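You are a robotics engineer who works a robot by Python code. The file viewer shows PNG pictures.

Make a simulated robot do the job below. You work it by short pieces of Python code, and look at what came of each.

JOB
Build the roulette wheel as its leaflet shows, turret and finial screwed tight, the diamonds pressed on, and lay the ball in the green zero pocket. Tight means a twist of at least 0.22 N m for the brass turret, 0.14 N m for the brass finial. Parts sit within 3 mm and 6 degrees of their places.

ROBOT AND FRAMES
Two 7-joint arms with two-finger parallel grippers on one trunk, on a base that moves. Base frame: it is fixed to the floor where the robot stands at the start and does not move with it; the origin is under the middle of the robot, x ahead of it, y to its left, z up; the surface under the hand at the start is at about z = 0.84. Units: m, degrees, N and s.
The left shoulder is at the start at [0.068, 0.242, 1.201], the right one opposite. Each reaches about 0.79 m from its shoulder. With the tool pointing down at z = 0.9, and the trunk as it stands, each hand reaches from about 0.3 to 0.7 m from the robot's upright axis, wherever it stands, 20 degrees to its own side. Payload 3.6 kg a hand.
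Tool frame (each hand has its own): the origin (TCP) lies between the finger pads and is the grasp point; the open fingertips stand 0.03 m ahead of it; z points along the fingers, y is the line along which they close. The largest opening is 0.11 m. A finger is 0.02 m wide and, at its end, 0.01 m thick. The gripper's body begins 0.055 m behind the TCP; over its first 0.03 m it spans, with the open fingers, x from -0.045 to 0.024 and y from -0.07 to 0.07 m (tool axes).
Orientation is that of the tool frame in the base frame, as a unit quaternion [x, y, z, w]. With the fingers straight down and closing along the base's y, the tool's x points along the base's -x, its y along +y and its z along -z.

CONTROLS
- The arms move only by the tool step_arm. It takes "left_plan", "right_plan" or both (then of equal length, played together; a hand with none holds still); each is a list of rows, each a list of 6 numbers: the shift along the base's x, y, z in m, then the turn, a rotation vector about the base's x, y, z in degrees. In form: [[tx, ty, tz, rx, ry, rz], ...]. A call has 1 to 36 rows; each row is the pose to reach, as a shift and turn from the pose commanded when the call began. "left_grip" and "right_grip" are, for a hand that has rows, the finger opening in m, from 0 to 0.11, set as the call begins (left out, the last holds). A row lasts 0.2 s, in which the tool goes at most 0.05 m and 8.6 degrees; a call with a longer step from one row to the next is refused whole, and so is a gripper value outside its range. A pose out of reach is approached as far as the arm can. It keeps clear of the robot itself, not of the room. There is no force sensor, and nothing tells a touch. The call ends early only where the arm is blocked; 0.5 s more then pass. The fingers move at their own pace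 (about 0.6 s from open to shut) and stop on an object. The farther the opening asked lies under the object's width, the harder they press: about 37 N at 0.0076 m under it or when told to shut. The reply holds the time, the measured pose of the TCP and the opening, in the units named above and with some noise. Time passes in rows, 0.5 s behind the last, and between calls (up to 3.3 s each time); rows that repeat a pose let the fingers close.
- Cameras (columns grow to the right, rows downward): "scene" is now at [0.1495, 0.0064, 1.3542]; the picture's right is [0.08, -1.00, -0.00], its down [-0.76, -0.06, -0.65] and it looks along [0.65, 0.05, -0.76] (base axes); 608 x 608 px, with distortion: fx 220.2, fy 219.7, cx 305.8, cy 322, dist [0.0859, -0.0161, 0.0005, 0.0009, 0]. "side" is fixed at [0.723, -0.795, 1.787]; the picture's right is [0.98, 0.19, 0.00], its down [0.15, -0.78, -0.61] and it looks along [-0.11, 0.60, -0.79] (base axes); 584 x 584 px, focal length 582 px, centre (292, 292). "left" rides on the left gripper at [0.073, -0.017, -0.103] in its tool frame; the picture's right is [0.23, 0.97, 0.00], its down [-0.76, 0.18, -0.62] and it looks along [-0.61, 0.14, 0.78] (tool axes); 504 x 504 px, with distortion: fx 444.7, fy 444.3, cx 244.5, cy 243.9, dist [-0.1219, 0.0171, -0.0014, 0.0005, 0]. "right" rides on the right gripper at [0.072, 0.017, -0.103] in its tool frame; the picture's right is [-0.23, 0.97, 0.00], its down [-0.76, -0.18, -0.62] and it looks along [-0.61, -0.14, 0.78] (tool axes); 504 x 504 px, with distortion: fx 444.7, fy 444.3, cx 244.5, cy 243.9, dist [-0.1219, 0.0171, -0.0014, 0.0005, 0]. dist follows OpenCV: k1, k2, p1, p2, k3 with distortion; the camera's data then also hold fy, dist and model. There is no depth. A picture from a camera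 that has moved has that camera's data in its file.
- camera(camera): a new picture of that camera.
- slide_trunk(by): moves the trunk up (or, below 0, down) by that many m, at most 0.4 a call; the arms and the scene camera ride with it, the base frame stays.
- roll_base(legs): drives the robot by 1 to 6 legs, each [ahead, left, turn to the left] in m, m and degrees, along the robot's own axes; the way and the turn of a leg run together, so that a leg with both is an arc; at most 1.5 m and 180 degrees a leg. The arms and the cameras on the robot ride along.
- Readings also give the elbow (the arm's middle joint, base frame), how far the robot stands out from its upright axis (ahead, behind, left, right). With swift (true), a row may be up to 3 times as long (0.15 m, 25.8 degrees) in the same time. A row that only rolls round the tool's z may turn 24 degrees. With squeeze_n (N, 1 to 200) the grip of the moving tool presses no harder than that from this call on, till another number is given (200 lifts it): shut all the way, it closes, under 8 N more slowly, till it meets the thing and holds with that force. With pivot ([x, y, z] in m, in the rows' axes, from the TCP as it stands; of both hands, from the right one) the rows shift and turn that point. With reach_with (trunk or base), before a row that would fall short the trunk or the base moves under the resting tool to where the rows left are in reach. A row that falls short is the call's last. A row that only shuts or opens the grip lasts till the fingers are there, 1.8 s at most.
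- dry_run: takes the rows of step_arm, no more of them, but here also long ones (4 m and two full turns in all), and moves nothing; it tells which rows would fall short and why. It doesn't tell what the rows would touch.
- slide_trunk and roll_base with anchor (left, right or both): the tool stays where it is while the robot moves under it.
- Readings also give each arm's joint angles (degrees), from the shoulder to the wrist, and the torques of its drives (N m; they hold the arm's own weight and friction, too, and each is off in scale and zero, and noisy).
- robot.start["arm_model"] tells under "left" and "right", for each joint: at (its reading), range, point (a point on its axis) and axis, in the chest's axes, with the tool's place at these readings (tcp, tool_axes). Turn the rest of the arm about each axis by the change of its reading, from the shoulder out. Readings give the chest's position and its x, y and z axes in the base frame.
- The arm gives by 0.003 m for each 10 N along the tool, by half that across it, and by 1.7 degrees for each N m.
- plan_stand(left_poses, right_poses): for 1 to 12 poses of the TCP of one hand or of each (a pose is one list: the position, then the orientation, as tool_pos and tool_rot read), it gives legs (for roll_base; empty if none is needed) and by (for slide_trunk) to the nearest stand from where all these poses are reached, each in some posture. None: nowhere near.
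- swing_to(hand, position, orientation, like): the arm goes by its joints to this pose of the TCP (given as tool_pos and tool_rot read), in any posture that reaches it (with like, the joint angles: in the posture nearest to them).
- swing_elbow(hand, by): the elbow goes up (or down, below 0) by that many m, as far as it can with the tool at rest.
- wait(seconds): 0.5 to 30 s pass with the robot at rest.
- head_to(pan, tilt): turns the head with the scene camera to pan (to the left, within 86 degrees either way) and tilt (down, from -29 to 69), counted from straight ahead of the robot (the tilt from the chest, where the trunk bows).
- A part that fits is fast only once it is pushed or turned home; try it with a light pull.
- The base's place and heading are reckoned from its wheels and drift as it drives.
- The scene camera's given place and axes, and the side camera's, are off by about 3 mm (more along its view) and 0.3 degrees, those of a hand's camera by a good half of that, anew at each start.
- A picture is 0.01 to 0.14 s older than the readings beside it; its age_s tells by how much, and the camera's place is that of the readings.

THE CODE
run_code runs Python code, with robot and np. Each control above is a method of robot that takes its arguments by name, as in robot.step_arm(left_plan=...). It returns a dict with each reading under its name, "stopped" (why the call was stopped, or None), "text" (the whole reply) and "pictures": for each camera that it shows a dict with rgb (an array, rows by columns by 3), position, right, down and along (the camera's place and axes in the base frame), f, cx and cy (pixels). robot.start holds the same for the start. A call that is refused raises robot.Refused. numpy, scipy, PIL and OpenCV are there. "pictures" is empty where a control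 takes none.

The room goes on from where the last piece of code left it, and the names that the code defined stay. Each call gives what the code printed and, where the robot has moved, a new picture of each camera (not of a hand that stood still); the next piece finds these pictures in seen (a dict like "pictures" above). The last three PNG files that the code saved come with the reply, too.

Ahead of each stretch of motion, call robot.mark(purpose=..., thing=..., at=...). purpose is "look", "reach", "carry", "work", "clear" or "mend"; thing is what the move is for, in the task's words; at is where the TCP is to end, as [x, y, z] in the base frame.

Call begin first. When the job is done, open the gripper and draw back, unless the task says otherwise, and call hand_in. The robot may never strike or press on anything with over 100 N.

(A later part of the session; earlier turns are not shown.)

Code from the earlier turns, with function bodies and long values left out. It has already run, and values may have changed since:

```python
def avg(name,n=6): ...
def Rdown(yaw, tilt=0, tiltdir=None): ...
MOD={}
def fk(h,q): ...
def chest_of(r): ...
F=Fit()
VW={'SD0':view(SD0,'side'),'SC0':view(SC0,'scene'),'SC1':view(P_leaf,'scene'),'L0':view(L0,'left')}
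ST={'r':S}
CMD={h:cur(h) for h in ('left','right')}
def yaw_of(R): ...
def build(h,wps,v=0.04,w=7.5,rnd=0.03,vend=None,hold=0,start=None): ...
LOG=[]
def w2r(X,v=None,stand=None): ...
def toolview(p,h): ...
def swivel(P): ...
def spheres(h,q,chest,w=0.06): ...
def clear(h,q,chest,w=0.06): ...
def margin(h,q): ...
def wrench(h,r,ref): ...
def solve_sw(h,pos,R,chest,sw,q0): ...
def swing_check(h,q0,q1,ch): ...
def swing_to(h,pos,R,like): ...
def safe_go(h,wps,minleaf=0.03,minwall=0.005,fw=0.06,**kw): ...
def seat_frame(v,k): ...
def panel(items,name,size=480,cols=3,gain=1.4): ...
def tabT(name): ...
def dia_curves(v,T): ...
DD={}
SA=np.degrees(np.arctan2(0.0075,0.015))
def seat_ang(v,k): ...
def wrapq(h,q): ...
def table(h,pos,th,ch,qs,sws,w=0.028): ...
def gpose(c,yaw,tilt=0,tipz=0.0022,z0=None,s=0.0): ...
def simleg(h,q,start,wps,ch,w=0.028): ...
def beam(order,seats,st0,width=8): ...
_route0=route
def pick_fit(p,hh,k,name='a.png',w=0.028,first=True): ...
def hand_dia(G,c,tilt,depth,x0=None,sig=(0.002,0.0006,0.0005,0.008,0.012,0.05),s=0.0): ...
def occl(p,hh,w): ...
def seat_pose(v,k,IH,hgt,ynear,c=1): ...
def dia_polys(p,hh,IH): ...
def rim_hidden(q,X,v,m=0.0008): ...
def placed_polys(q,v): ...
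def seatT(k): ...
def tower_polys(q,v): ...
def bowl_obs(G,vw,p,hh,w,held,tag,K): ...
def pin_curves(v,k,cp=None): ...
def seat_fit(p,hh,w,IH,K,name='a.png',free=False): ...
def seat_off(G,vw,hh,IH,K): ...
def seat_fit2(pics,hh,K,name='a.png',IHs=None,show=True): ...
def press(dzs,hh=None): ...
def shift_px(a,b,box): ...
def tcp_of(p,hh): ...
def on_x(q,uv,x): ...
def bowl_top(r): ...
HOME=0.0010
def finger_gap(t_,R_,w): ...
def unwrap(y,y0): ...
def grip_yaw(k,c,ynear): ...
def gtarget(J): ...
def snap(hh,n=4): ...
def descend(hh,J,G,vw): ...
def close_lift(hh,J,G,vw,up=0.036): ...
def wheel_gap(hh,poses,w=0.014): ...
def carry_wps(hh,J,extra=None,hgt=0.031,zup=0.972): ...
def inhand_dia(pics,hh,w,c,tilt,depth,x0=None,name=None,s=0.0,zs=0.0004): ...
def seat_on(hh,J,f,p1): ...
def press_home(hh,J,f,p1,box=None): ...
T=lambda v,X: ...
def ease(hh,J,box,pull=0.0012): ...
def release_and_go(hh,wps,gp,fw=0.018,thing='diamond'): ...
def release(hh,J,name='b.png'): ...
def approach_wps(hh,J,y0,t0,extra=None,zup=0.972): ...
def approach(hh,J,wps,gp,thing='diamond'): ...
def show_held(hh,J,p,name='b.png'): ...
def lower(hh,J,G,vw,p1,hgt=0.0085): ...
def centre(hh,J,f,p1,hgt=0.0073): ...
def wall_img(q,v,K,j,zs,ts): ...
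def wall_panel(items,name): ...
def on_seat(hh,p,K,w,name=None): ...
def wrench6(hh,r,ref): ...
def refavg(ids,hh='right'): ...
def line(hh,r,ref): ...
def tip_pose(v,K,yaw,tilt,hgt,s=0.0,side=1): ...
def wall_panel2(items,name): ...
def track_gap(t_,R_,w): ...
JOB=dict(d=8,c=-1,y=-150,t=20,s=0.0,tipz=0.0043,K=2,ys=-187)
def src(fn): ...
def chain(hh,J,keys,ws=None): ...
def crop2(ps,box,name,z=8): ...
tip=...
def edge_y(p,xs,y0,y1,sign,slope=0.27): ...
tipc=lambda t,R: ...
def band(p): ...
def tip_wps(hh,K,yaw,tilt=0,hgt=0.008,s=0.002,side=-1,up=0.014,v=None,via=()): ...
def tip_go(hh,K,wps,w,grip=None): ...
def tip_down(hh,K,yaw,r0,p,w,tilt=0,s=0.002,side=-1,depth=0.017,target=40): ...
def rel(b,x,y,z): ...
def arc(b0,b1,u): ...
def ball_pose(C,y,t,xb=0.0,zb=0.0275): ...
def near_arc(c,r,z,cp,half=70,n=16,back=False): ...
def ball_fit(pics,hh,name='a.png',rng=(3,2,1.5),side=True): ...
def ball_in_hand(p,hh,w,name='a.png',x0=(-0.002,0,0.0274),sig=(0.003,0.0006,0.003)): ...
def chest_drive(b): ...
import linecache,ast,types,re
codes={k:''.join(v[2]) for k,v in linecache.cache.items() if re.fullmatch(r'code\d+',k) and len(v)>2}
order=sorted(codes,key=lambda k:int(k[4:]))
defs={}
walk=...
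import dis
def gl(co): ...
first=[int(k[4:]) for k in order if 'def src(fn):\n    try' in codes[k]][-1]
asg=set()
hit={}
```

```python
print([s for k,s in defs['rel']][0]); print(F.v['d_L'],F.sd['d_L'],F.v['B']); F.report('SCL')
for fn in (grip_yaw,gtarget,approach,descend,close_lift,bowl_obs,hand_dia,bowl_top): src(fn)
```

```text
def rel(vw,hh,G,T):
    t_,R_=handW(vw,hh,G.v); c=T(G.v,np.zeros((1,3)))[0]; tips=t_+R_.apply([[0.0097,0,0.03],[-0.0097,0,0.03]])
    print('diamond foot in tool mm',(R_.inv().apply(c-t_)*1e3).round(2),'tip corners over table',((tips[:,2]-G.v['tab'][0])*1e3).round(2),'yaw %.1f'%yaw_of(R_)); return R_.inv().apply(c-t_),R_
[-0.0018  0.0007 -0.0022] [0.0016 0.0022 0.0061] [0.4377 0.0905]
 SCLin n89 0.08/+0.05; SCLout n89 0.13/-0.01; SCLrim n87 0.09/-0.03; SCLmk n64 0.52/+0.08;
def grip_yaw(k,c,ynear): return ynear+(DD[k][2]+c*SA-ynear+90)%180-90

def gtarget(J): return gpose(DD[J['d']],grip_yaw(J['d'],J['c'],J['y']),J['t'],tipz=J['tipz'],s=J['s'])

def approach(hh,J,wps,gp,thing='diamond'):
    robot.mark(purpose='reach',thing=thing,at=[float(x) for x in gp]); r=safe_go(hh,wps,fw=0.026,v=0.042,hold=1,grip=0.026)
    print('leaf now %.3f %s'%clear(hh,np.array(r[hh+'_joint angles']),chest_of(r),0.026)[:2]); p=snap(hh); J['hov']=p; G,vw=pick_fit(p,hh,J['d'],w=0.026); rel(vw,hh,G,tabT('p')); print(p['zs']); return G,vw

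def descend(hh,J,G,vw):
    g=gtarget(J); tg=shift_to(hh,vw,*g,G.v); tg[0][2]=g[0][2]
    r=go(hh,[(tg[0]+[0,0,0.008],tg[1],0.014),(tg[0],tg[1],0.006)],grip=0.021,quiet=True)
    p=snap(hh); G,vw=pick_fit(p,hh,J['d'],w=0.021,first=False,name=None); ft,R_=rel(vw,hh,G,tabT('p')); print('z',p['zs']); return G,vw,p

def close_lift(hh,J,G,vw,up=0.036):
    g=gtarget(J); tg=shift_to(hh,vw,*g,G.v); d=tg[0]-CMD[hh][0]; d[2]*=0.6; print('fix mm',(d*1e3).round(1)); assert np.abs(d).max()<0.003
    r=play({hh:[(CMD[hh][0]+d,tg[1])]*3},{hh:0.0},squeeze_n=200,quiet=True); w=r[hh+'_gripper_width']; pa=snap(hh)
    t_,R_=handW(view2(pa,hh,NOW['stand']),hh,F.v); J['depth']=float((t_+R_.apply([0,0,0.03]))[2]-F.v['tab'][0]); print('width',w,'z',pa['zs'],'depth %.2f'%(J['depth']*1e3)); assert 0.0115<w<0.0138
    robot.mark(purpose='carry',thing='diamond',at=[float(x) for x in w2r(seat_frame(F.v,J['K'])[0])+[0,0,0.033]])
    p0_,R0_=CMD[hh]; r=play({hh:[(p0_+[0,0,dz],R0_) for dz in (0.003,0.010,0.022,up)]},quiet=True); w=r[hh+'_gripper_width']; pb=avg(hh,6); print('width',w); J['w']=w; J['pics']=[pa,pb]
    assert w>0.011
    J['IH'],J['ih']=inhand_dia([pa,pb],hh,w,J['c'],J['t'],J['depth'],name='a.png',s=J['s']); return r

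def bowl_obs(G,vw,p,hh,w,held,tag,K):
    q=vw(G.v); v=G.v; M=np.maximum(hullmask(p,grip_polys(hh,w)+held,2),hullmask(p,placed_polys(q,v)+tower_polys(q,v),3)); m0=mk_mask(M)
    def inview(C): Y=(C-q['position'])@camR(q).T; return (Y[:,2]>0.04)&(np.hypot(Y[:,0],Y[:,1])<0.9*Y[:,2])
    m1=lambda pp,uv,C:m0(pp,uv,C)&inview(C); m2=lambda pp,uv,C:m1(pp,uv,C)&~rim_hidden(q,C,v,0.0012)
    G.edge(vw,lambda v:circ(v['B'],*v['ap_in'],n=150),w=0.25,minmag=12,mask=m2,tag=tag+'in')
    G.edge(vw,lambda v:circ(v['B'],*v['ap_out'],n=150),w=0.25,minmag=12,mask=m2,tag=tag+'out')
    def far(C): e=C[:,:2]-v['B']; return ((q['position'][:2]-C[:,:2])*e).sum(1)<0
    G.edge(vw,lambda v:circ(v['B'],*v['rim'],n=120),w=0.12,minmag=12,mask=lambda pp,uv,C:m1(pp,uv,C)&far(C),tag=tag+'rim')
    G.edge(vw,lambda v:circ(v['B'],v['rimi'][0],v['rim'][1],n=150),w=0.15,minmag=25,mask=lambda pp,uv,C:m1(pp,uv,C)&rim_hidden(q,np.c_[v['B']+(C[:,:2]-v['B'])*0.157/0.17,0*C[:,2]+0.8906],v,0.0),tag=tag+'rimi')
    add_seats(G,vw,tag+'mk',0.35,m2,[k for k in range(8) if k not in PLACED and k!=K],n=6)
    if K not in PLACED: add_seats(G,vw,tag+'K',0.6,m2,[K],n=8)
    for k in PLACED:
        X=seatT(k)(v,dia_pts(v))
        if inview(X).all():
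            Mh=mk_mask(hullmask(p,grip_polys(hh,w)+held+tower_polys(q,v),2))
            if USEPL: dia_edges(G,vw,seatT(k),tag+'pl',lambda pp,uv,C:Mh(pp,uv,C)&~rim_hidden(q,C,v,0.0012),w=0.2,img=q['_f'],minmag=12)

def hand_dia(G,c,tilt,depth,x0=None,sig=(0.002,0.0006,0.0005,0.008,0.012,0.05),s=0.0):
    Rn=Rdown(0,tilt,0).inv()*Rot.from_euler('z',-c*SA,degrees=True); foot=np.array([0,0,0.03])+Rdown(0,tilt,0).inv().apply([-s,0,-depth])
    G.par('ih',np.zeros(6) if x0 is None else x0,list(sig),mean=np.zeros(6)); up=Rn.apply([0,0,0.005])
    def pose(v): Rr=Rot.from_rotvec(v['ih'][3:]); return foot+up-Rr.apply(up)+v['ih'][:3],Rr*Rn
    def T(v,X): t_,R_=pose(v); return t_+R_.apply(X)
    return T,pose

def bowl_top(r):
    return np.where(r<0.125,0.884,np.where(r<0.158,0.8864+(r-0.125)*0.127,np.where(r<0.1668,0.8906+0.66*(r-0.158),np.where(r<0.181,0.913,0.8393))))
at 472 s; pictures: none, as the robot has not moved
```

```python
h='left'; ch=chest_of(ST['r']); qL=np.array(ST['r']['left_joint angles']); print(MOD[h]['lo'],MOD[h]['hi'],swivel(fk(h,qL)[2]),CMD[h][0],yaw_of(CMD[h][1]))
def fmt(o): return '%s leaf %3.0f wall %3.0f marg %2.0f j%d err %.0f sw %.0f'%(o[0].round(0),o[1]*1e3,o[2]*1e3,*o[3],o[4]*1e3,swivel(fk(h,o[0])[2]))
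def legto(q,st,y0,t0,pose,y1,t1,extra=None):
    wps=_route0(st[0],y0,t0,pose[0],y1,t1,extra=extra); return simleg(h,q,st,wps,ch,w=0.02)
def dpose(d,y,t): g=gpose(DD[d],y,t,tipz=0.004); return w2r(g[0]),g[1]
def kpose(K,y,t): g=gpose(seat_frame(F.v,K)[0],y,t,tipz=0.005,z0=0.8904); return w2r(g[0]),g[1]
y3=grip_yaw(3,1,-161); g3=dpose(3,y3,20); o=simleg(h,qL,CMD[h],[g3],ch,w=0.026); print('d3',y3,fmt(o))
y6=-134.25; k6=kpose(6,y6,20); o6=legto(o[0],g3,y3,20,k6,y6,20,extra=[[0.59,-0.01,0.975]]); print('k6',fmt(o6))
k6p=kpose(6,y6,8); k6p=(k6p[0]+[0,0,-0.008],k6p[1]); o=simleg(h,o6[0],k6,[k6p],ch); print('k6 press',fmt(o))
res=[]
for c in (1,-1):
  for y1 in [DD[1][2]+c*SA+k*180 for k in (-2,-1,0)]:
    if abs(y1-y6)>190: continue
    for t1 in (0,12,20,-20):
        g1=dpose(1,y1,t1); o1=legto(o[0],k6p,y6,8,g1,y1,t1,extra=[[0.60,0.04,0.985]])
        if o1[4]>0.002 or o1[2]<0.005: print('d1',c,round(y1),t1,'no',fmt(o1)); continue
        print('d1',c,round(y1),t1,fmt(o1))
        for K in (5,4):
            for y2 in [seat_ang(F.v,K)+c*SA+k*180 for k in (-3,-2,-1,0)]:
                if abs(y2-y1)>190: continue
                outw=np.cos(np.radians(y2-19.15-45*K))
                if K==4 and not (outw*t1>0 and abs(t1)>15): continue
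                ex=[[0.60,0.04,0.985],[0.47,-0.035,0.975]] if K==5 else [[0.33,0.2,0.985]]
                o2=legto(o1[0],g1,y1,t1,kpose(K,y2,t1),y2,t1,extra=ex); print('      k%d'%K,round(y2),'out %.2f'%outw,fmt(o2))
```

```text
[ -66.  -23. -147.    2. -164. -164. -172.] [170. 147. 147. 144. 164. 164. 172.] 97.22415614318332 [0.6683 0.0844 0.9817] -162.86462678442498
d3 -161.73494882292204 [ 64.  33. -72.  52. 118. -94. -75.] leaf 281 wall  72 marg 46 j5 err 0 sw 102
k6 [ 69.  25. -82.  83. 101. -79. -11.] leaf  97 wall  75 marg 40 j5 err 0 sw 101
k6 press [ 74.  18. -88.  79. 101. -88.  -1.] leaf  71 wall 280 marg 41 j2 err 0 sw 97
d1 1 -224 0 no [  21.   71.  -26.   43.  108.  -83. -172.] leaf  67 wall -38 marg  0 j7 err 73 sw 92
d1 1 -224 12 no [  52.   58.  -48.   14.  100.  -94. -172.] leaf  67 wall -63 marg  0 j7 err 93 sw 101
d1 1 -224 20 no [  62.   52.  -35.    2.   74. -100. -172.] leaf  67 wall -65 marg  0 j4 err 71 sw -57
d1 1 -224 -20 no [ 170.  125. -147.   58.   91.  -82. -172.] leaf  67 wall  13 marg  0 j1 err 110 sw 124
d1 1 -44 0 [ 59.  77. -95.  43. 135. -67. -21.] leaf  67 wall  28 marg 29 j5 err 0 sw 58
      k5 -89 out 0.89 [ 79.   6. -98.  86. 103. -95.  68.] leaf  32 wall  37 marg 29 j2 err 0 sw 91
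      k5 91 out -0.89 [ 125.  -23. -147.   89.  164.  -27.  172.] leaf  16 wall  37 marg  0 j2 err 157 sw 15
d1 1 -44 12 [  58.   84. -100.   54.  144.  -49.  -34.] leaf  67 wall  45 marg 20 j5 err 0 sw 52
      k5 -89 out 0.89 [ 75.  13. -96.  98.  86. -88.  72.] leaf  59 wall  53 marg 34 j4 err 0 sw 95
      k5 91 out -0.89 [ 115.  -23. -147.   72.  164.  -55.  172.] leaf -16 wall  53 marg  0 j2 err 167 sw 21
d1 1 -44 20 [  59.   87. -107.   58.  157.  -39.  -50.] leaf  67 wall  56 marg  7 j5 err 0 sw 46
      k5 -89 out 0.89 [ 70.  17. -94. 104.  74. -85.  73.] leaf  72 wall  64 marg 28 j5 err 0 sw 98
      k5 91 out -0.89 [ 105.  -23. -147.   56.  164.  -78.  172.] leaf -29 wall  64 marg  0 j2 err 209 sw 27
      k4 -224 out 0.45 [  69.    9.  -91.   93.  118. -107.  -60.] leaf  44 wall  75 marg  0 j4 err 19 sw 102
      k4 136 out 0.45 [ 123.  -23. -147.   86.  164.  -51.  172.] leaf  -3 wall  75 marg  0 j2 err 449 sw 17
d1 1 -44 -20 no [ 60.  52. -97.   2. 139. -98. -20.] leaf  67 wall   8 marg  0 j4 err 22 sw -121
d1 -1 -277 0 no [  16.   64.   -4.   43.   94.  -92. -172.] leaf  67 wall -38 marg  0 j7 err 252 sw 112
d1 -1 -277 12 no [  18.   68.  -20.   52.   90.  -89. -172.] leaf  67 wall -29 marg  0 j7 err 204 sw 99
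d1 -1 -277 20 no [  27.   70.  -38.   55.   89.  -88. -172.] leaf  67 wall -21 marg  0 j7 err 170 sw 89
d1 -1 -277 -20 no [  41.   63.  -34.   10.  127.  -96. -172.] leaf  67 wall -30 marg  0 j7 err 323 sw -78
d1 -1 -97 0 [ 56.  77. -91.  43. 133. -68. -73.] leaf  67 wall  20 marg 31 j5 err 0 sw 60
      k5 -142 out 0.89 [ 76.   6. -95.  86. 102. -98.  15.] leaf  10 wall  28 marg 29 j2 err 0 sw 94
      k5 38 out -0.89 [ 111.  -13. -142.   86.  133.  -46.  172.] leaf  23 wall  28 marg  0 j7 err 5 sw 32
d1 -1 -97 12 [ 51.  70. -88.  23. 158. -79. -91.] leaf  67 wall  18 marg  6 j5 err 0 sw 57
      k5 -142 out 0.89 [ 74.  14. -93.  91.  98. -85.   6.] leaf  33 wall  26 marg 18 j5 err 0 sw 96
      k5 38 out -0.89 [ 112.  -23. -147.   77.  145.  -57.  172.] leaf   3 wall  26 marg  0 j2 err 8 sw 23
d1 -1 -97 20 no [ 46.  63. -71.   5. 161. -95. -94.] leaf  67 wall  30 marg  3 j5 err 24 sw -111
d1 -1 -97 -20 [ 63.  75. -96.  55. 105. -73. -45.] leaf  67 wall  22 marg 43 j2 err 0 sw 63
      k5 -142 out 0.89 [  78.   -9. -101.   70.  112. -119.   26.] leaf -14 wall  31 marg 14 j2 err 0 sw 89
      k5 38 out -0.89 [  96.   11. -123.   94.  109.  -44.  172.] leaf  28 wall  31 marg  0 j7 err 2 sw 62
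      k4 -277 out -0.45 [  55.   20.  -89.  123.   69. -103. -100.] leaf 117 wall  41 marg  0 j4 err 119 sw 114
      k4 83 out -0.45 [ -15.  -23.  -27.  123.   18. -123.  172.] leaf 128 wall  41 marg  0 j2 err 245 sw -148
at 472 s; pictures: none, as the robot has not moved
```

```python
def postures(pose,sws=(45,60,75,90,105,120,135,150),seeds=None,w=0.026):
    seeds=seeds or [qL,[60,120,-90,110,100,-80,0],[30,130,-40,115,90,-90,-60],[80,10,-95,100,100,-95,60],[0,130,0,120,80,-90,-100]]; out=[]
    for sw in sws:
        best=None
        for s_ in seeds:
            q,e=solve_sw(h,pose[0],pose[1],ch,sw,s_)[:2]; q=wrapq(h,q)
            if e<0.002:
                m=margin(h,q)
                if best is None or m[0]>best[0][0]: best=(m,q)
        if best: cl=clear(h,best[1],ch,w); print('    sw',sw,best[1].round(0),'marg %.0f j%d'%best[0],'leaf %.0f wall %.0f low %.0f'%(cl[0]*1e3,cl[2]*1e3,cl[3]*1e3)); out.append((sw,best[1]))
    return out
for c,y,t in ((-1,-95.4,20),(1,-42.2,12),(1,-42.2,0),(1,-42.2,-20)):
    print('d2',c,y,t); postures(dpose(2,y,t))
for c,y,t in ((-1,-97.4,20),(1,-44.25,-20)):
    print('k4',c,y,t,wheel_gap(h,[kpose(4,y,t)])); postures(kpose(4,y,t),sws=(60,75,90,105,120))
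for t in (0,6,12): print('k5',t,wheel_gap(h,[kpose(5,-89.25,t)]))
print('k6',wheel_gap(h,[k6]))
```

```text
d2 -1 -95.4 20
    sw 45 [  85.  161. -143.  109.  121.  -48. -111.] marg -14 j2 leaf 499 wall 512 low 76
    sw 60 [ -87.   10.   44.  109.  115.  -63. -103.] marg -21 j1 leaf 499 wall 512 low 76
    sw 75 [-78.   2.  52. 109. 111. -78. -97.] marg -12 j1 leaf 499 wall 512 low 76
    sw 90 [-68.  -4.  62. 109. 110. -94. -92.] marg -2 j1 leaf 499 wall 512 low 76
    sw 105 [ -58.   -9.   72.  109.  110. -111.  -87.] marg 8 j1 leaf 499 wall 512 low 76
    sw 120 [ -46.  -11.   84.  109.  111. -129.  -81.] marg 12 j2 leaf 499 wall 512 low 69
    sw 135 [ -34.  -11.   95.  109.  117. -151.  -72.] marg 12 j2 leaf 499 wall 512 low 28
d2 1 -42.2 12
    sw 45 [  84.  170. -146.  120.   89.  -32.  -46.] marg -23 j2 leaf 499 wall 537 low 84
    sw 60 [  92.  180. -138.  120.   90.  -47.  -46.] marg -33 j2 leaf 499 wall 537 low 84
    sw 75 [-79.  -9.  51. 120.  91. -63. -46.] marg -13 j1 leaf 499 wall 537 low 84
    sw 90 [-68. -16.  62. 120.  92. -78. -45.] marg -2 j1 leaf 499 wall 537 low 84
    sw 105 [-56. -21.  74. 120.  93. -94. -44.] marg 2 j2 leaf 499 wall 537 low 84
    sw 120 [ -43.  -23.   87.  120.   94. -110.  -44.] marg 0 j2 leaf 499 wall 537 low 68
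    sw 135 [ -30.  -22.  100.  120.   96. -126.  -42.] marg 1 j2 leaf 499 wall 537 low 25
    sw 150 [ -17.  -18.  113.  120.   98. -144.  -39.] marg 5 j2 leaf 499 wall 537 low -10
d2 1 -42.2 0
    sw 45 [  83.  164. -146.  126.   68.  -43.  -12.] marg -17 j2 leaf 499 wall 524 low 89
    sw 60 [-89.   6.  40. 126.  74. -57. -19.] marg -23 j1 leaf 499 wall 524 low 89
    sw 75 [-80.  -3.  48. 126.  77. -71. -23.] marg -14 j1 leaf 499 wall 524 low 89
    sw 90 [-70. -11.  57. 126.  80. -85. -27.] marg -4 j1 leaf 499 wall 524 low 89
    sw 105 [ -58.  -17.   67.  126.   82. -100.  -29.] marg 6 j2 leaf 499 wall 524 low 89
    sw 120 [ -45.  -21.   79.  126.   83. -114.  -31.] marg 2 j2 leaf 499 wall 524 low 70
    sw 135 [ -31.  -22.   92.  126.   84. -128.  -34.] marg 1 j2 leaf 499 wall 524 low 27
    sw 150 [ -18.  -20.  105.  125.   84. -142.  -36.] marg 3 j2 leaf 499 wall 524 low -8
d2 1 -42.2 -20
    sw 45 [  85.  147. -148.  129.   65.  -70.   22.] marg -1 j3 leaf 499 wall 478 low 76
    sw 60 [  93.  158. -144.  129.   69.  -82.   16.] marg -11 j2 leaf 499 wall 478 low 76
    sw 75 [-78.  12.  41. 129.  71. -95.  10.] marg -12 j1 leaf 499 wall 478 low 76
    sw 90 [ -69.    3.   47.  129.   73. -107.    5.] marg -3 j1 leaf 499 wall 478 low 76
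    sw 105 [ -59.   -6.   54.  129.   73. -119.    0.] marg 7 j1 leaf 499 wall 478 low 76
    sw 120 [ -48.  -12.   64.  129.   72. -130.   -6.] marg 11 j2 leaf 499 wall 478 low 71
    sw 135 [ -35.  -17.   74.  129.   69. -138.  -13.] marg 6 j2 leaf 499 wall 478 low 30
    sw 150 [ -22.  -20.   86.  129.   62. -144.  -24.] marg 3 j2 leaf 499 wall 478 low -4
k4 -1 -97.4 20 gap to turret 0.011, to rim 0.003
    sw 60 [  99.    5. -129.  123.   63.  -61.  102.] marg 18 j3 leaf 144 wall 305 low 128
    sw 75 [  88.   12. -119.  123.   66.  -73.   95.] marg 21 j4 leaf 144 wall 286 low 128
    sw 90 [  76.   17. -108.  123.   68.  -85.   89.] marg 21 j4 leaf 144 wall 283 low 128
    sw 105 [ 63.  19. -96. 123.  69. -97.  83.] marg 21 j4 leaf 144 wall 297 low 106
    sw 120 [  50.   19.  -83.  123.   69. -108.   77.] marg 21 j4 leaf 144 wall 327 low 56
k4 1 -44.25 -20 gap to turret 0.011, to rim 0.003
    sw 60 [  97.   -0. -124.   93.  133.  -67.   99.] marg 23 j2 leaf 72 wall 325 low 128
    sw 75 [  88.    5. -113.   93.  125.  -80.  108.] marg 28 j2 leaf 72 wall 310 low 128
    sw 90 [  77.    8. -101.   93.  121.  -95.  115.] marg 31 j2 leaf 72 wall 309 low 128
    sw 105 [  67.    9.  -88.   93.  118. -110.  121.] marg 32 j2 leaf 72 wall 321 low 124
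    sw 120 [  56.    7.  -76.   93.  117. -126.  128.] marg 30 j2 leaf 72 wall 346 low 81
k5 0 gap to turret 0.038, to rim 0.006
k5 6 gap to turret 0.027, to rim 0.006
k5 12 gap to turret 0.015, to rim 0.006
k6 gap to turret 0.011, to rim 0.003
at 472 s; pictures: none, as the robot has not moved
```

```python
JOB8=JOB; JOB=dict(d=3,c=1,y=-161,t=20,s=0.0007,tipz=0.0049,K=6,ys=-134)
p=avg(h,6); G,vw=pick_fit(p,h,3,w=0.003,name=None)
g=gtarget(JOB); gp=w2r(g[0]); hov=gp+[0,0,0.024]-0.025*np.r_[g[1].apply([0,0,1])[:2],0]
G,vw=approach(h,JOB,[(hov+[0.003,0,0.03],Rdown(-162,15,-162),0.03),(hov,g[1],0.018)],gp)
```

```text
d n41 0.31/+0.31;
diamond 3 [  0.6713   0.085  173.0111] +- [0.0002 0.0001 1.0218] moved [ 0.8 -0.6  1.3]
model: leaf 0.268 wall 0.066 low 0.101 margin 44 j5 [ 66.  36. -72.  55. 120. -97. -71.]
left pos [0.6884 0.0922 0.8973] yaw -160.4 z-axis [-0.322 -0.116 -0.94 ] w 0.0261 err mm [-2.1  0.6  1. ] 
   q [65.8, 36.0, -71.1, 55.9, 119.5, -96.7, -70.7] tau [14.09, 2.38, 6.08, 1.47, 0.29, 0.03, 0.0] elbow [0.6022, 0.3546, 1.1454]
t 473.7 base [0.1107, 0.2817, -45.9] chest [0.1331, 0.2603, 1.2687] stopped: None
leaf now 0.333 hand
 d n45 0.28/+0.24;
diamond 3 [  0.671    0.0854 172.2448] +- [0.0002 0.0001 0.669 ] moved [-0.3  0.4 -0.8]
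diamond foot in tool mm [ 2.95 -0.59 59.47] tip corners over table [25.4  32.02] yaw -160.6
(np.float64(0.8948), 0.8973, np.float64(0.8963))
at 474 s; pictures: scene, left, side, a.png
```

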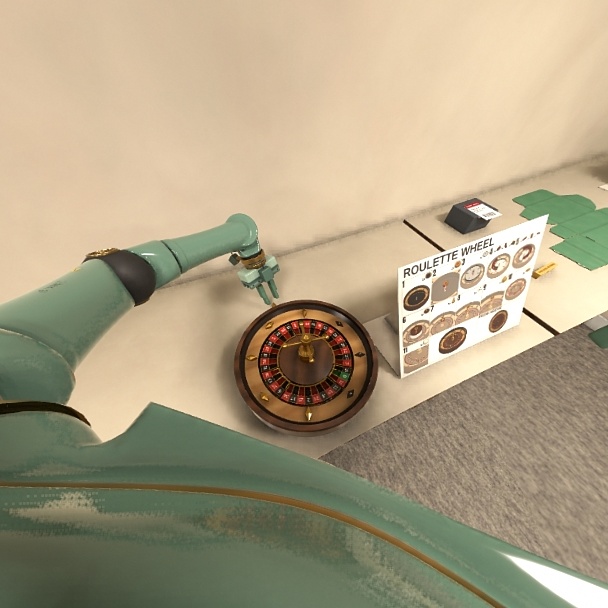

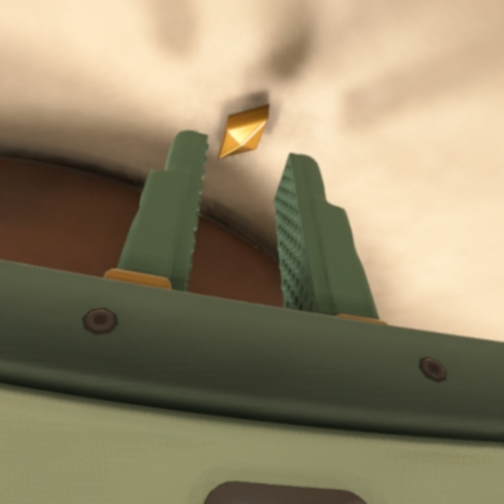

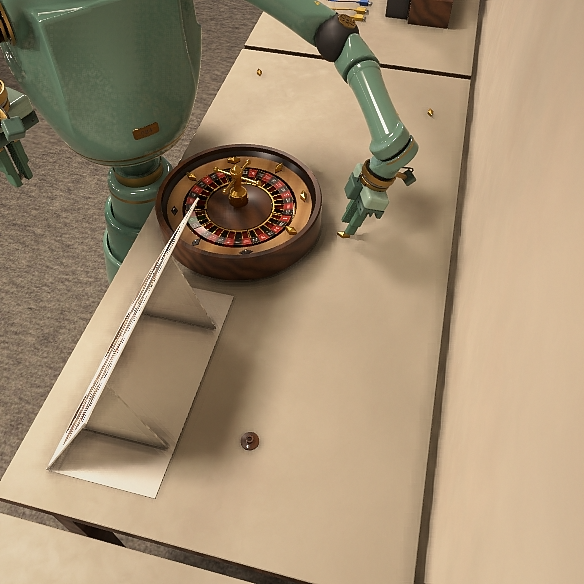

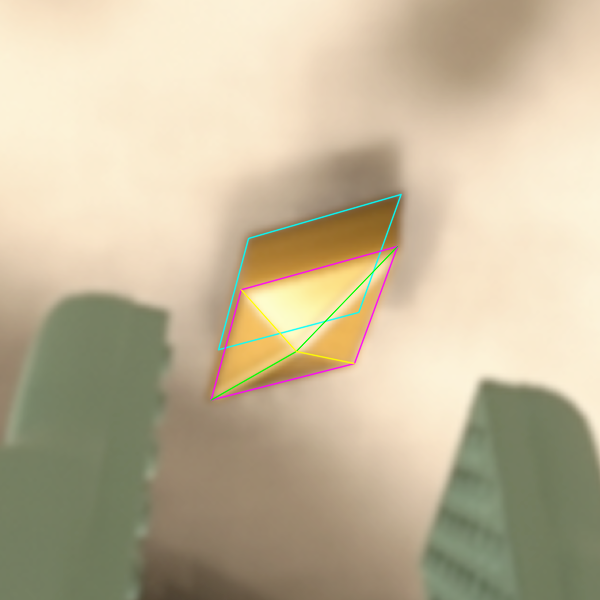

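```python
G,vw,p=descend(h,JOB,G,vw)
q=vw(G.v); panel([(q,dia_curves(G.v,tabT('p')),np.r_[DD[3][:2],0.843],0.03),(toolview(p,h)(G.v),[np.array([tip(G.v,0.021,sx,sy) for sx,sy in ((1,1),(-1,1))]),np.array([tip(G.v,0.021,sx,sy) for sx,sy in ((1,-1),(-1,-1))])],np.array([0,0,0.03]),0.03)],'a.png',size=600)
```

```text
d n39 0.26/+0.16;
diamond 3 [  0.6716   0.085  173.1742] +- [0.0002 0.0001 0.813 ] moved [ 0.6 -0.4  0.9]
diamond foot in tool mm [ 1.68 -0.32 34.53] tip corners over table [1.53 8.13] yaw -161.0
z (np.float64(0.8728), 0.8717, np.float64(0.8723))
at 475 s; pictures: scene, left, side, a.png
```

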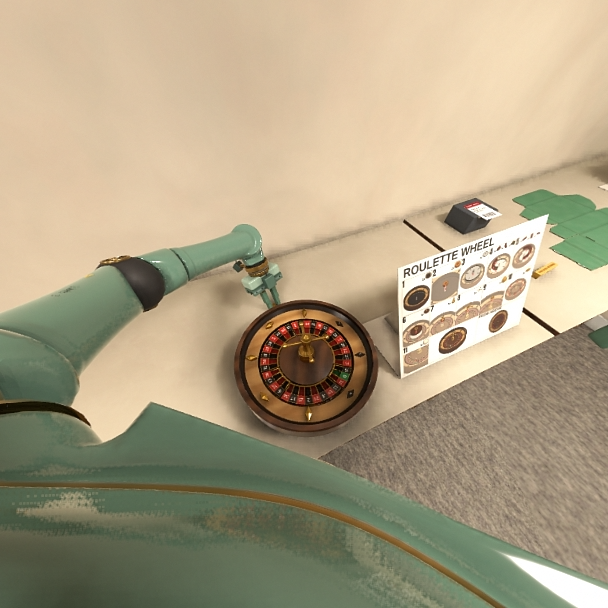

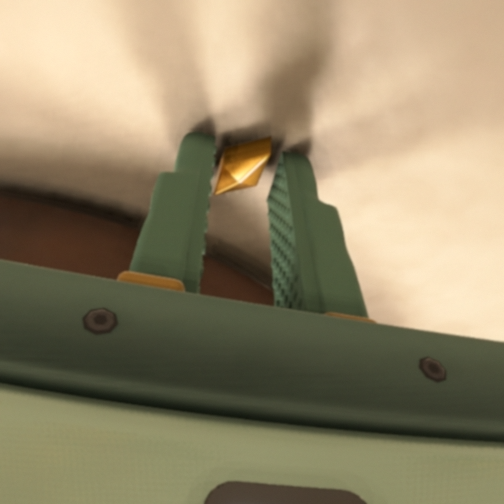

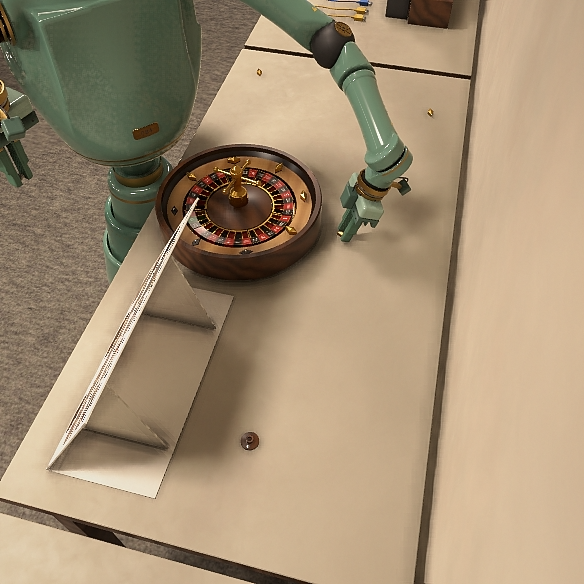

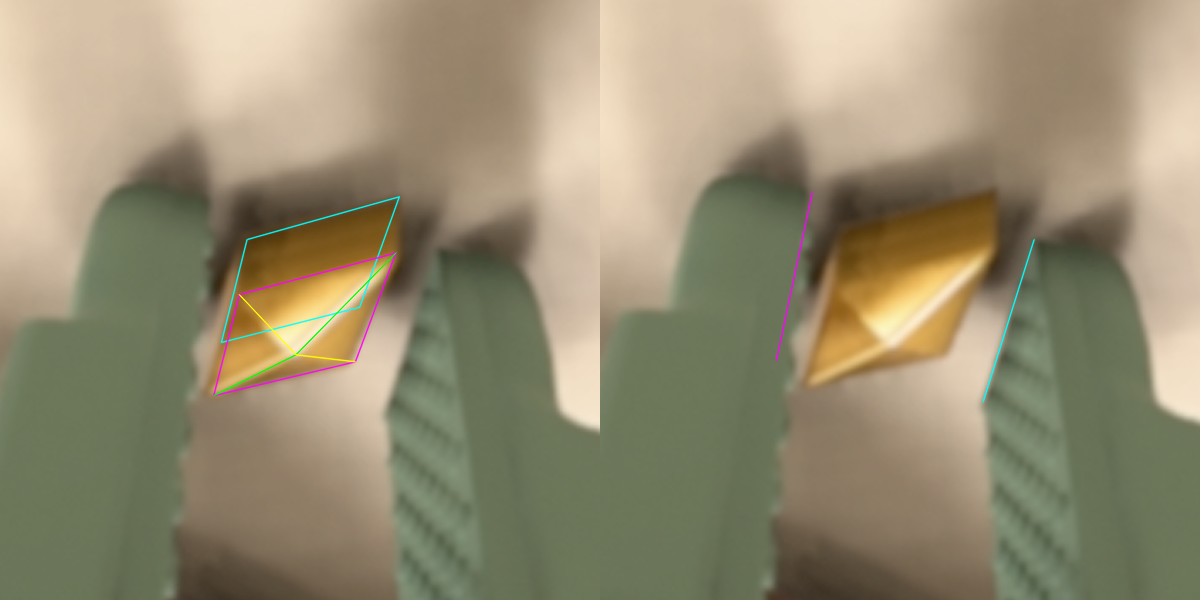

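```python
r=close_lift(h,JOB,G,vw); print(r['right_gripper_width'])
```

```text
fix mm [-0.7  0.2  0. ]
width 0.0125 z (np.float64(0.8716), 0.8703, np.float64(0.8724)) depth 3.96
width 0.0129
in hand mm [ 0.23 -0.05  0.06] deg [-0.01 -0.02 -0.21] sd [0.27 0.12 0.38] [0.34 0.56 0.79]
 ih0 n28 0.20/-0.03; ih1 n11 0.28/+0.27;
0.0115
at 477 s; pictures: scene, left, side, a.png
```

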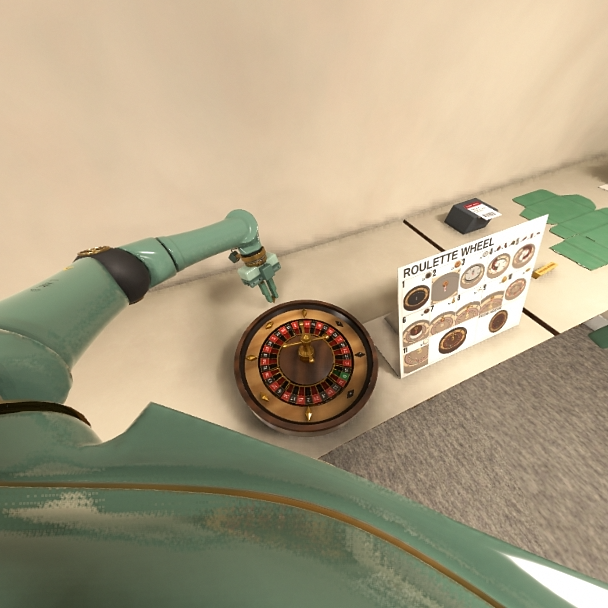

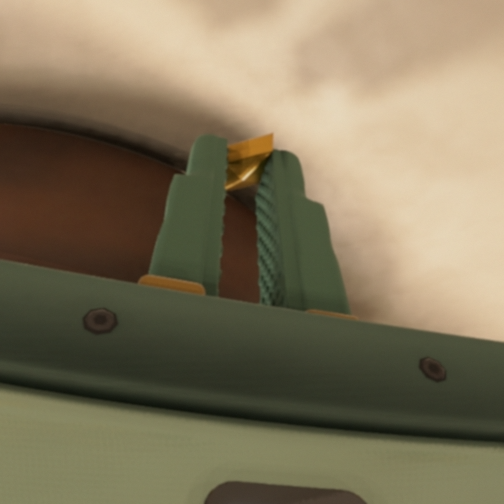

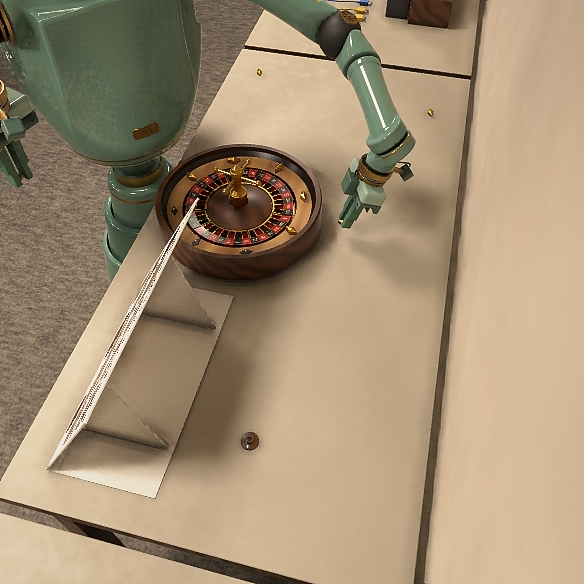

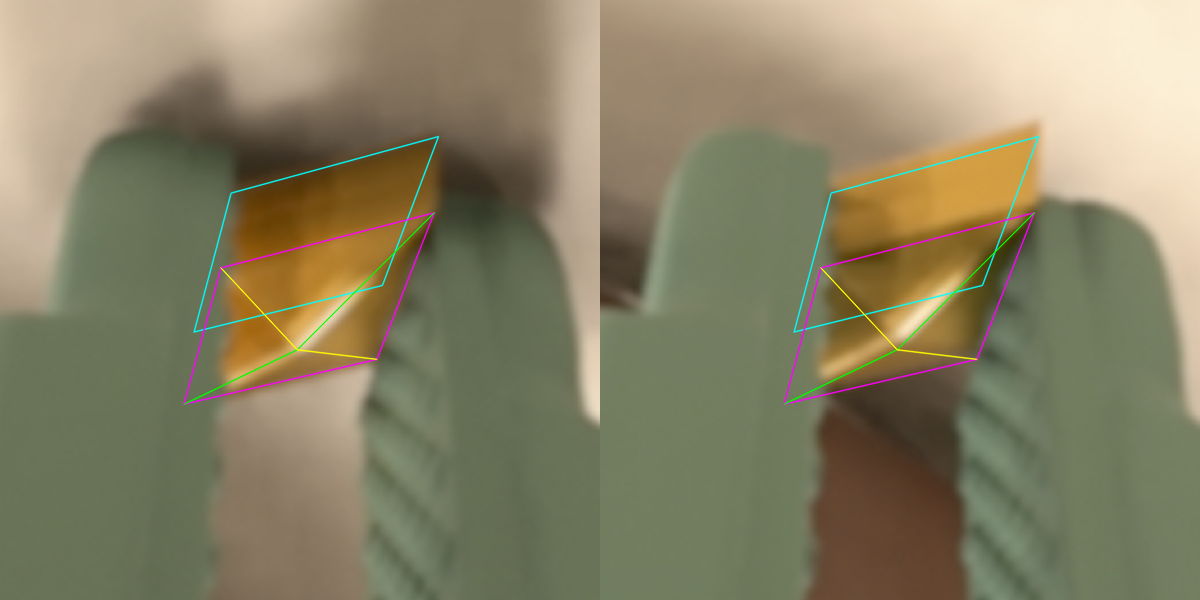

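```python
pc2=avg(h,12); print(shift_px(JOB['pics'][1],pc2,(230,135,275,175)))
crop2([JOB['pics'][0],JOB['pics'][1],pc2],(215,120,290,205),'b.png',7)
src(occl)
IH2,ih2=inhand_dia([pc2],h,JOB['w'],JOB['c'],JOB['t'],JOB['depth']+0.001,name='a.png',s=JOB['s'],zs=0.0008)
print(IH2[0],JOB['IH'][0])
for r_ in LOG[-3:]: print(r_['left_gripper_width'],r_['left_tool_pos'],wrench(h,r_,LOG[-3]))
```

```text
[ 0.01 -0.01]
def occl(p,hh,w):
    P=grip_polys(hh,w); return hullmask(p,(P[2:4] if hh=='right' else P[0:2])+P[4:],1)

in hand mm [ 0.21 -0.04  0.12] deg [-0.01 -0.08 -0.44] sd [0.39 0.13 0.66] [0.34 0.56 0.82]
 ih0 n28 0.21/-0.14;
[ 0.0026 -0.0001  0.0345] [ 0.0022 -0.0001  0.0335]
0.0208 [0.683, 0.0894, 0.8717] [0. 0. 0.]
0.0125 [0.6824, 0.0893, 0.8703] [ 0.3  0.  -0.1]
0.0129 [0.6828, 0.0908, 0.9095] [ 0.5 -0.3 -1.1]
at 477 s; pictures: b.png, a.png
```

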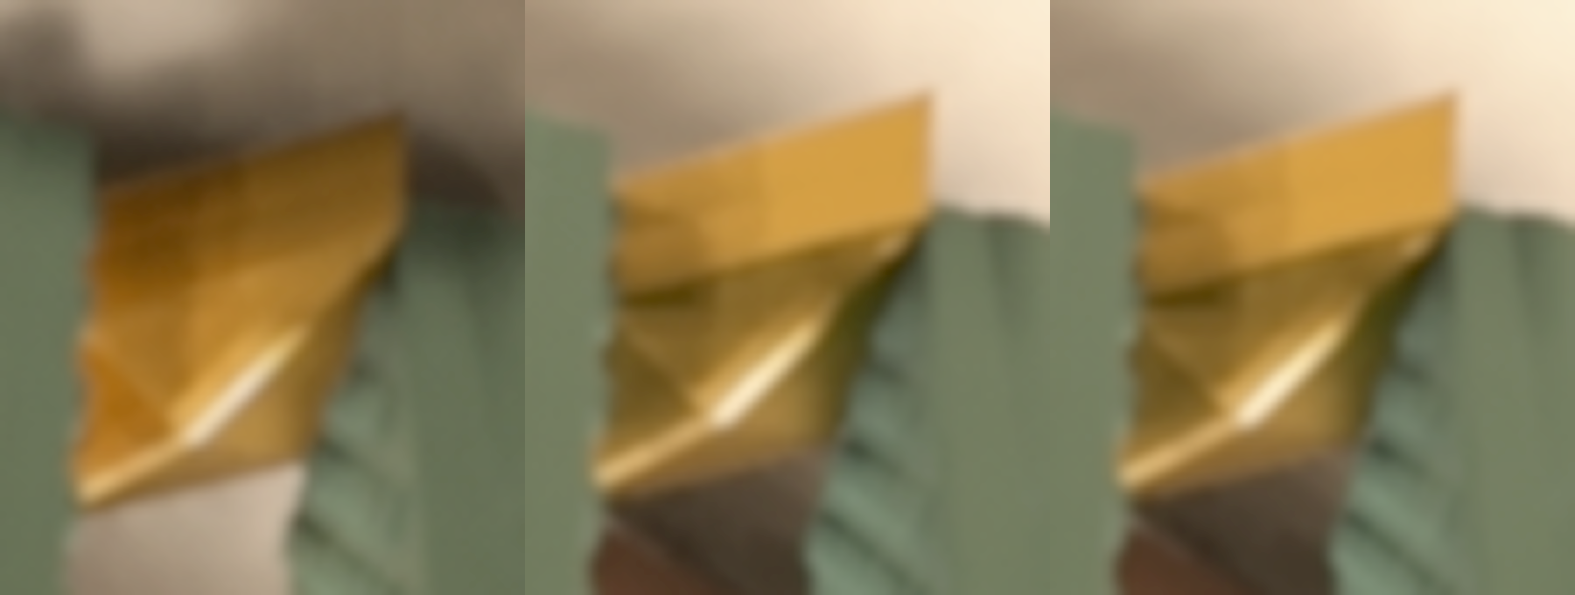

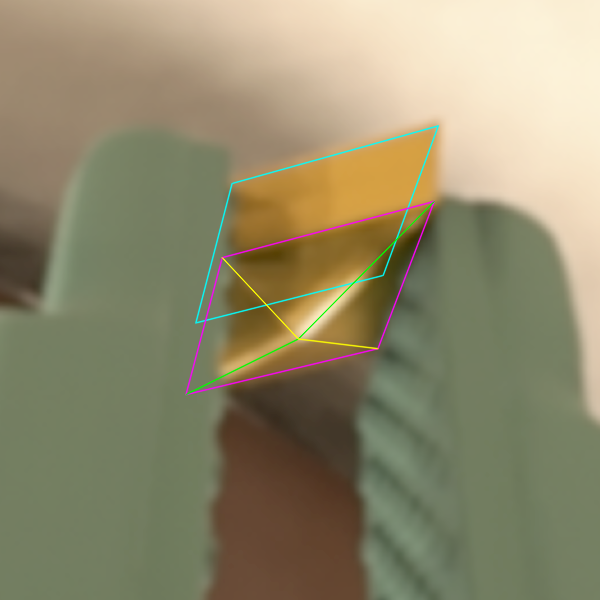

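```python
JOB['IH'],JOB['ih']=IH2,ih2; JOB['pics'][1]=pc2
wps=carry_wps(h,JOB,extra=[[0.60,0.005,0.975]]); wps[0]=(wps[0][0]+[-0.003,-0.012,0.008],wps[0][1])
for w_ in wps: print(w_[0].round(3),round(yaw_of(w_[1])))
print(wheel_gap(h,build(h,wps)),track_gap(*seat_pose(F.v,6,JOB['IH'],HOME,JOB['ys']),0.0175))
r=safe_go(h,wps,fw=0.014,v=0.04,hold=2)
p=snap(h,8); JOB['p1']=p; G,vw=seat_fit2([(p,JOB['w'],JOB['IH'])],h,6); f=seat_off(G,vw,h,JOB['IH'],6); show_held(h,JOB,p)
```

```text
[0.674 0.073 0.963] -160
[0.6   0.005 0.975] -148
[ 0.504 -0.033  0.972] -135
[ 0.493 -0.037  0.955] -135
gap to turret 0.025, to rim 0.013 1.1
model: leaf 0.099 wall 0.075 low 0.121 margin 40 j5 [ 72.  26. -81.  86. 103. -83.  -7.]
left pos [ 0.4933 -0.0361  0.9552] yaw -135.0 z-axis [-0.24  -0.24  -0.941] w 0.0124 err mm [0.  0.9 0.4] 
   q [71.9, 25.6, -80.8, 86.3, 103.8, -83.5, -7.4] tau [14.21, -0.87, 7.57, 1.46, 0.23, 0.15, -0.11] elbow [0.5879, 0.2947, 1.1547]
t 479.7 base [0.1107, 0.2817, -45.9] chest [0.1341, 0.2606, 1.2684] stopped: None
 0in n29 0.14/+0.10; 0out n19 0.25/-0.01; 0rim n5 0.35/+0.14; 0mk n24 0.12/+0.03; 0K n32 0.30/+0.30; w0_7 n46 0.11/-0.06;
n [ 0.26 -0.25  0.05  0.05 -0.69 -0.18] sd [1.43 1.38 1.25 0.28 0.3  0.41] rimi [0.1655] phx [-131.4634] rt [-0.0007 -0.      0.0003  0.0045  0.0015]
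foot from seat mm [ 0.1   0.65 30.38] (toward camera 0.53, across -0.39) yaw -0.25 lean [ 0.07 -0.31]
at 480 s; pictures: scene, left, side, a.png, b.png
```

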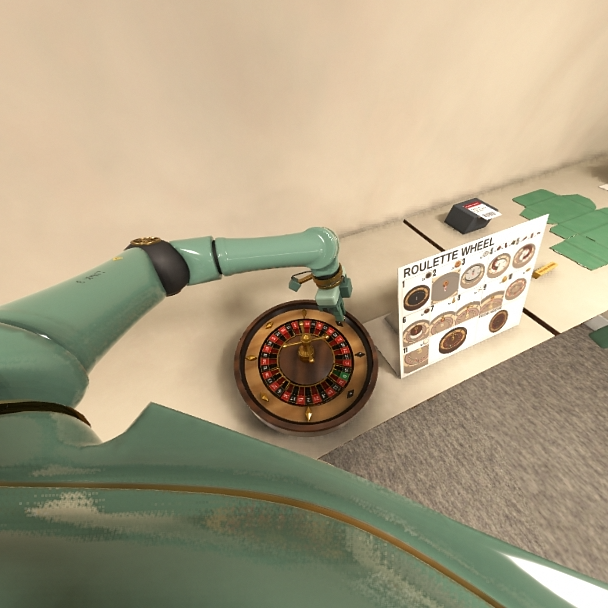

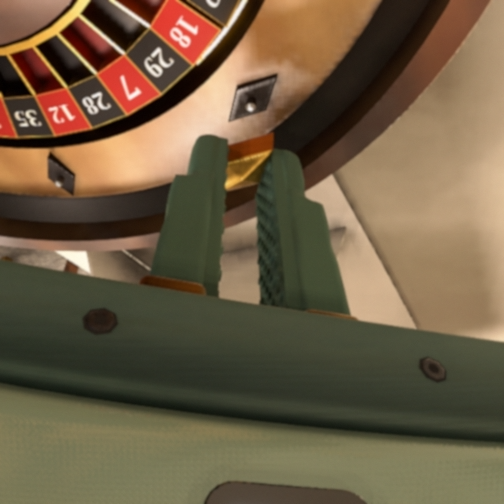

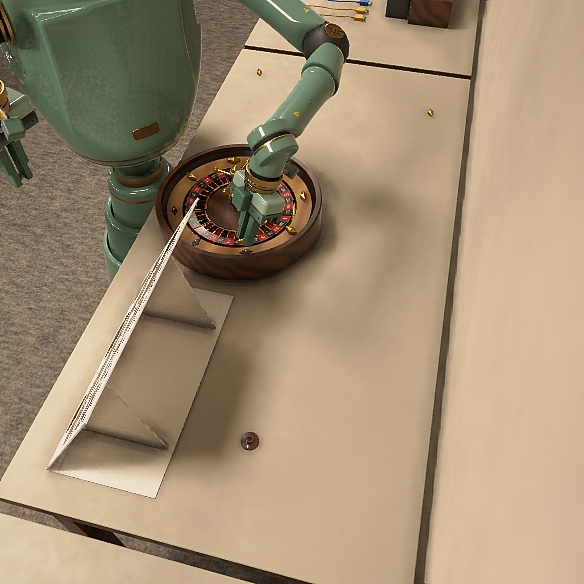

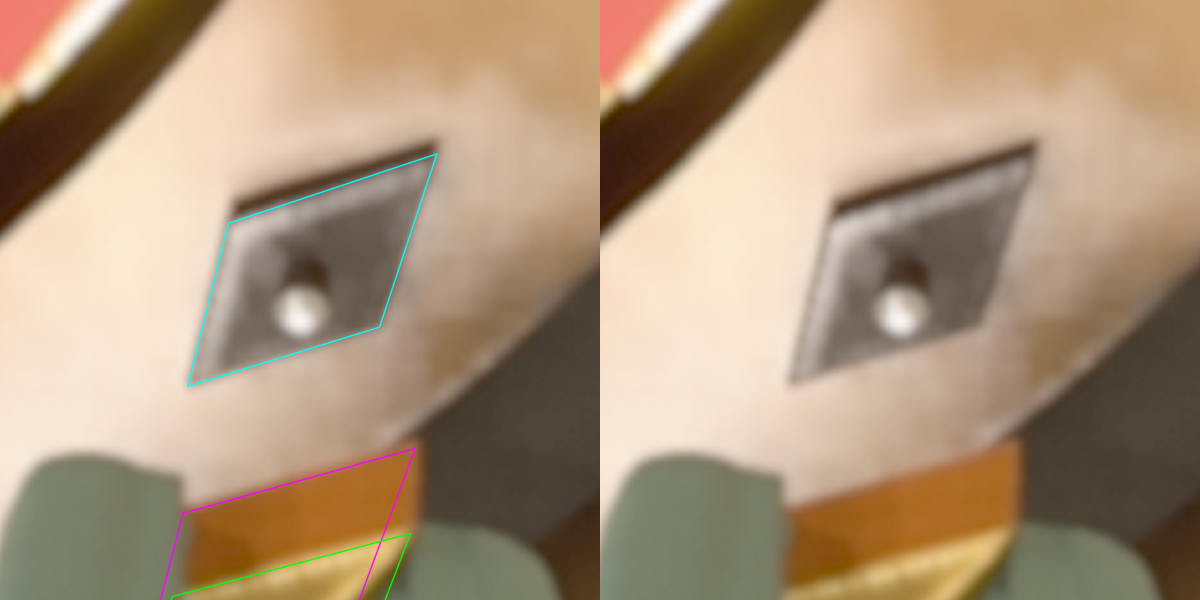

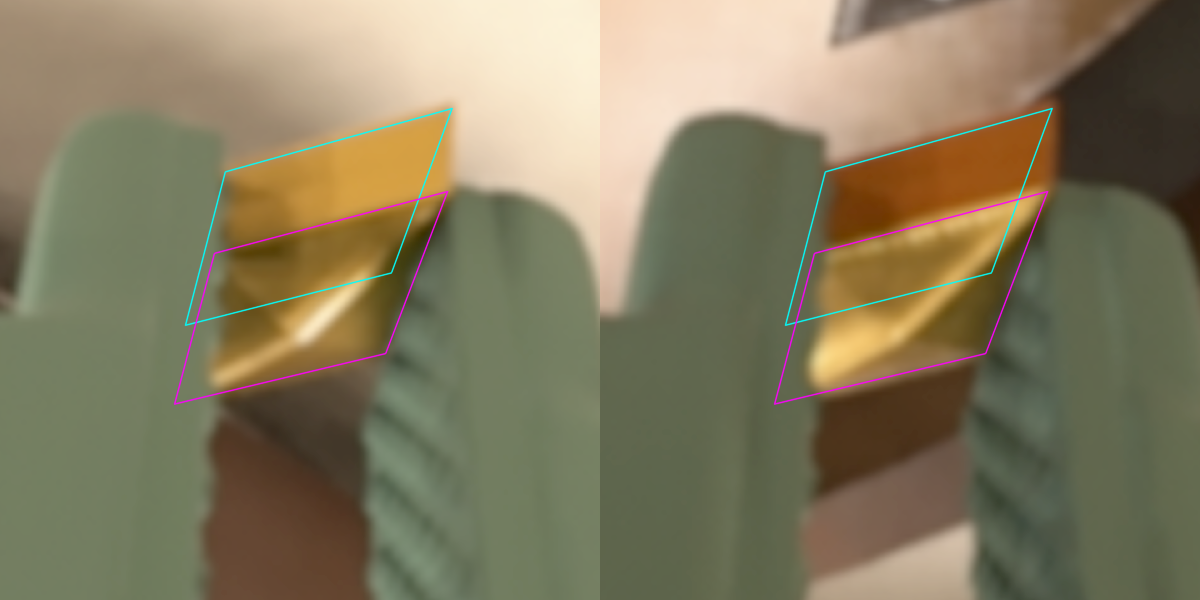

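```python
G,vw,f,_=lower(h,JOB,G,vw,JOB['p1']); print(f)
```

```text
move mm [ -0.2  -0.4 -21.9] gap (2.8, 3.2)
 0in n29 0.14/+0.11; 0out n19 0.25/-0.00; 0rim n5 0.36/+0.14; 0mk n24 0.12/+0.03; 0K n32 0.29/+0.29; w0_7 n46 0.10/-0.08; 1in n28 0.19/+0.19; 1out n17 0.19/+0.09; 1rim n2 0.58/+0.58; 1mk n21 0.12/-0.11; 1K n10 0.15/+0.15; w1_7 n40 0.10/-0.00;
n [ 0.13  0.08  0.17  0.23 -0.15 -0.02] sd [1.4  1.39 1.24 0.27 0.26 0.45] rimi [0.1655] phx [-131.4987] rt [-0.0007 -0.      0.0003  0.0044  0.0013]
foot from seat mm [ 0.15 -0.62  9.08] (toward camera -0.33, across 0.54) yaw 0.23 lean [-0.1   0.31]
z (np.float64(0.9325), 0.9335, np.float64(0.9329)) width 0.0124
[ 0.0002 -0.0006  0.0091]
at 481 s; pictures: scene, left, side, a.png
```

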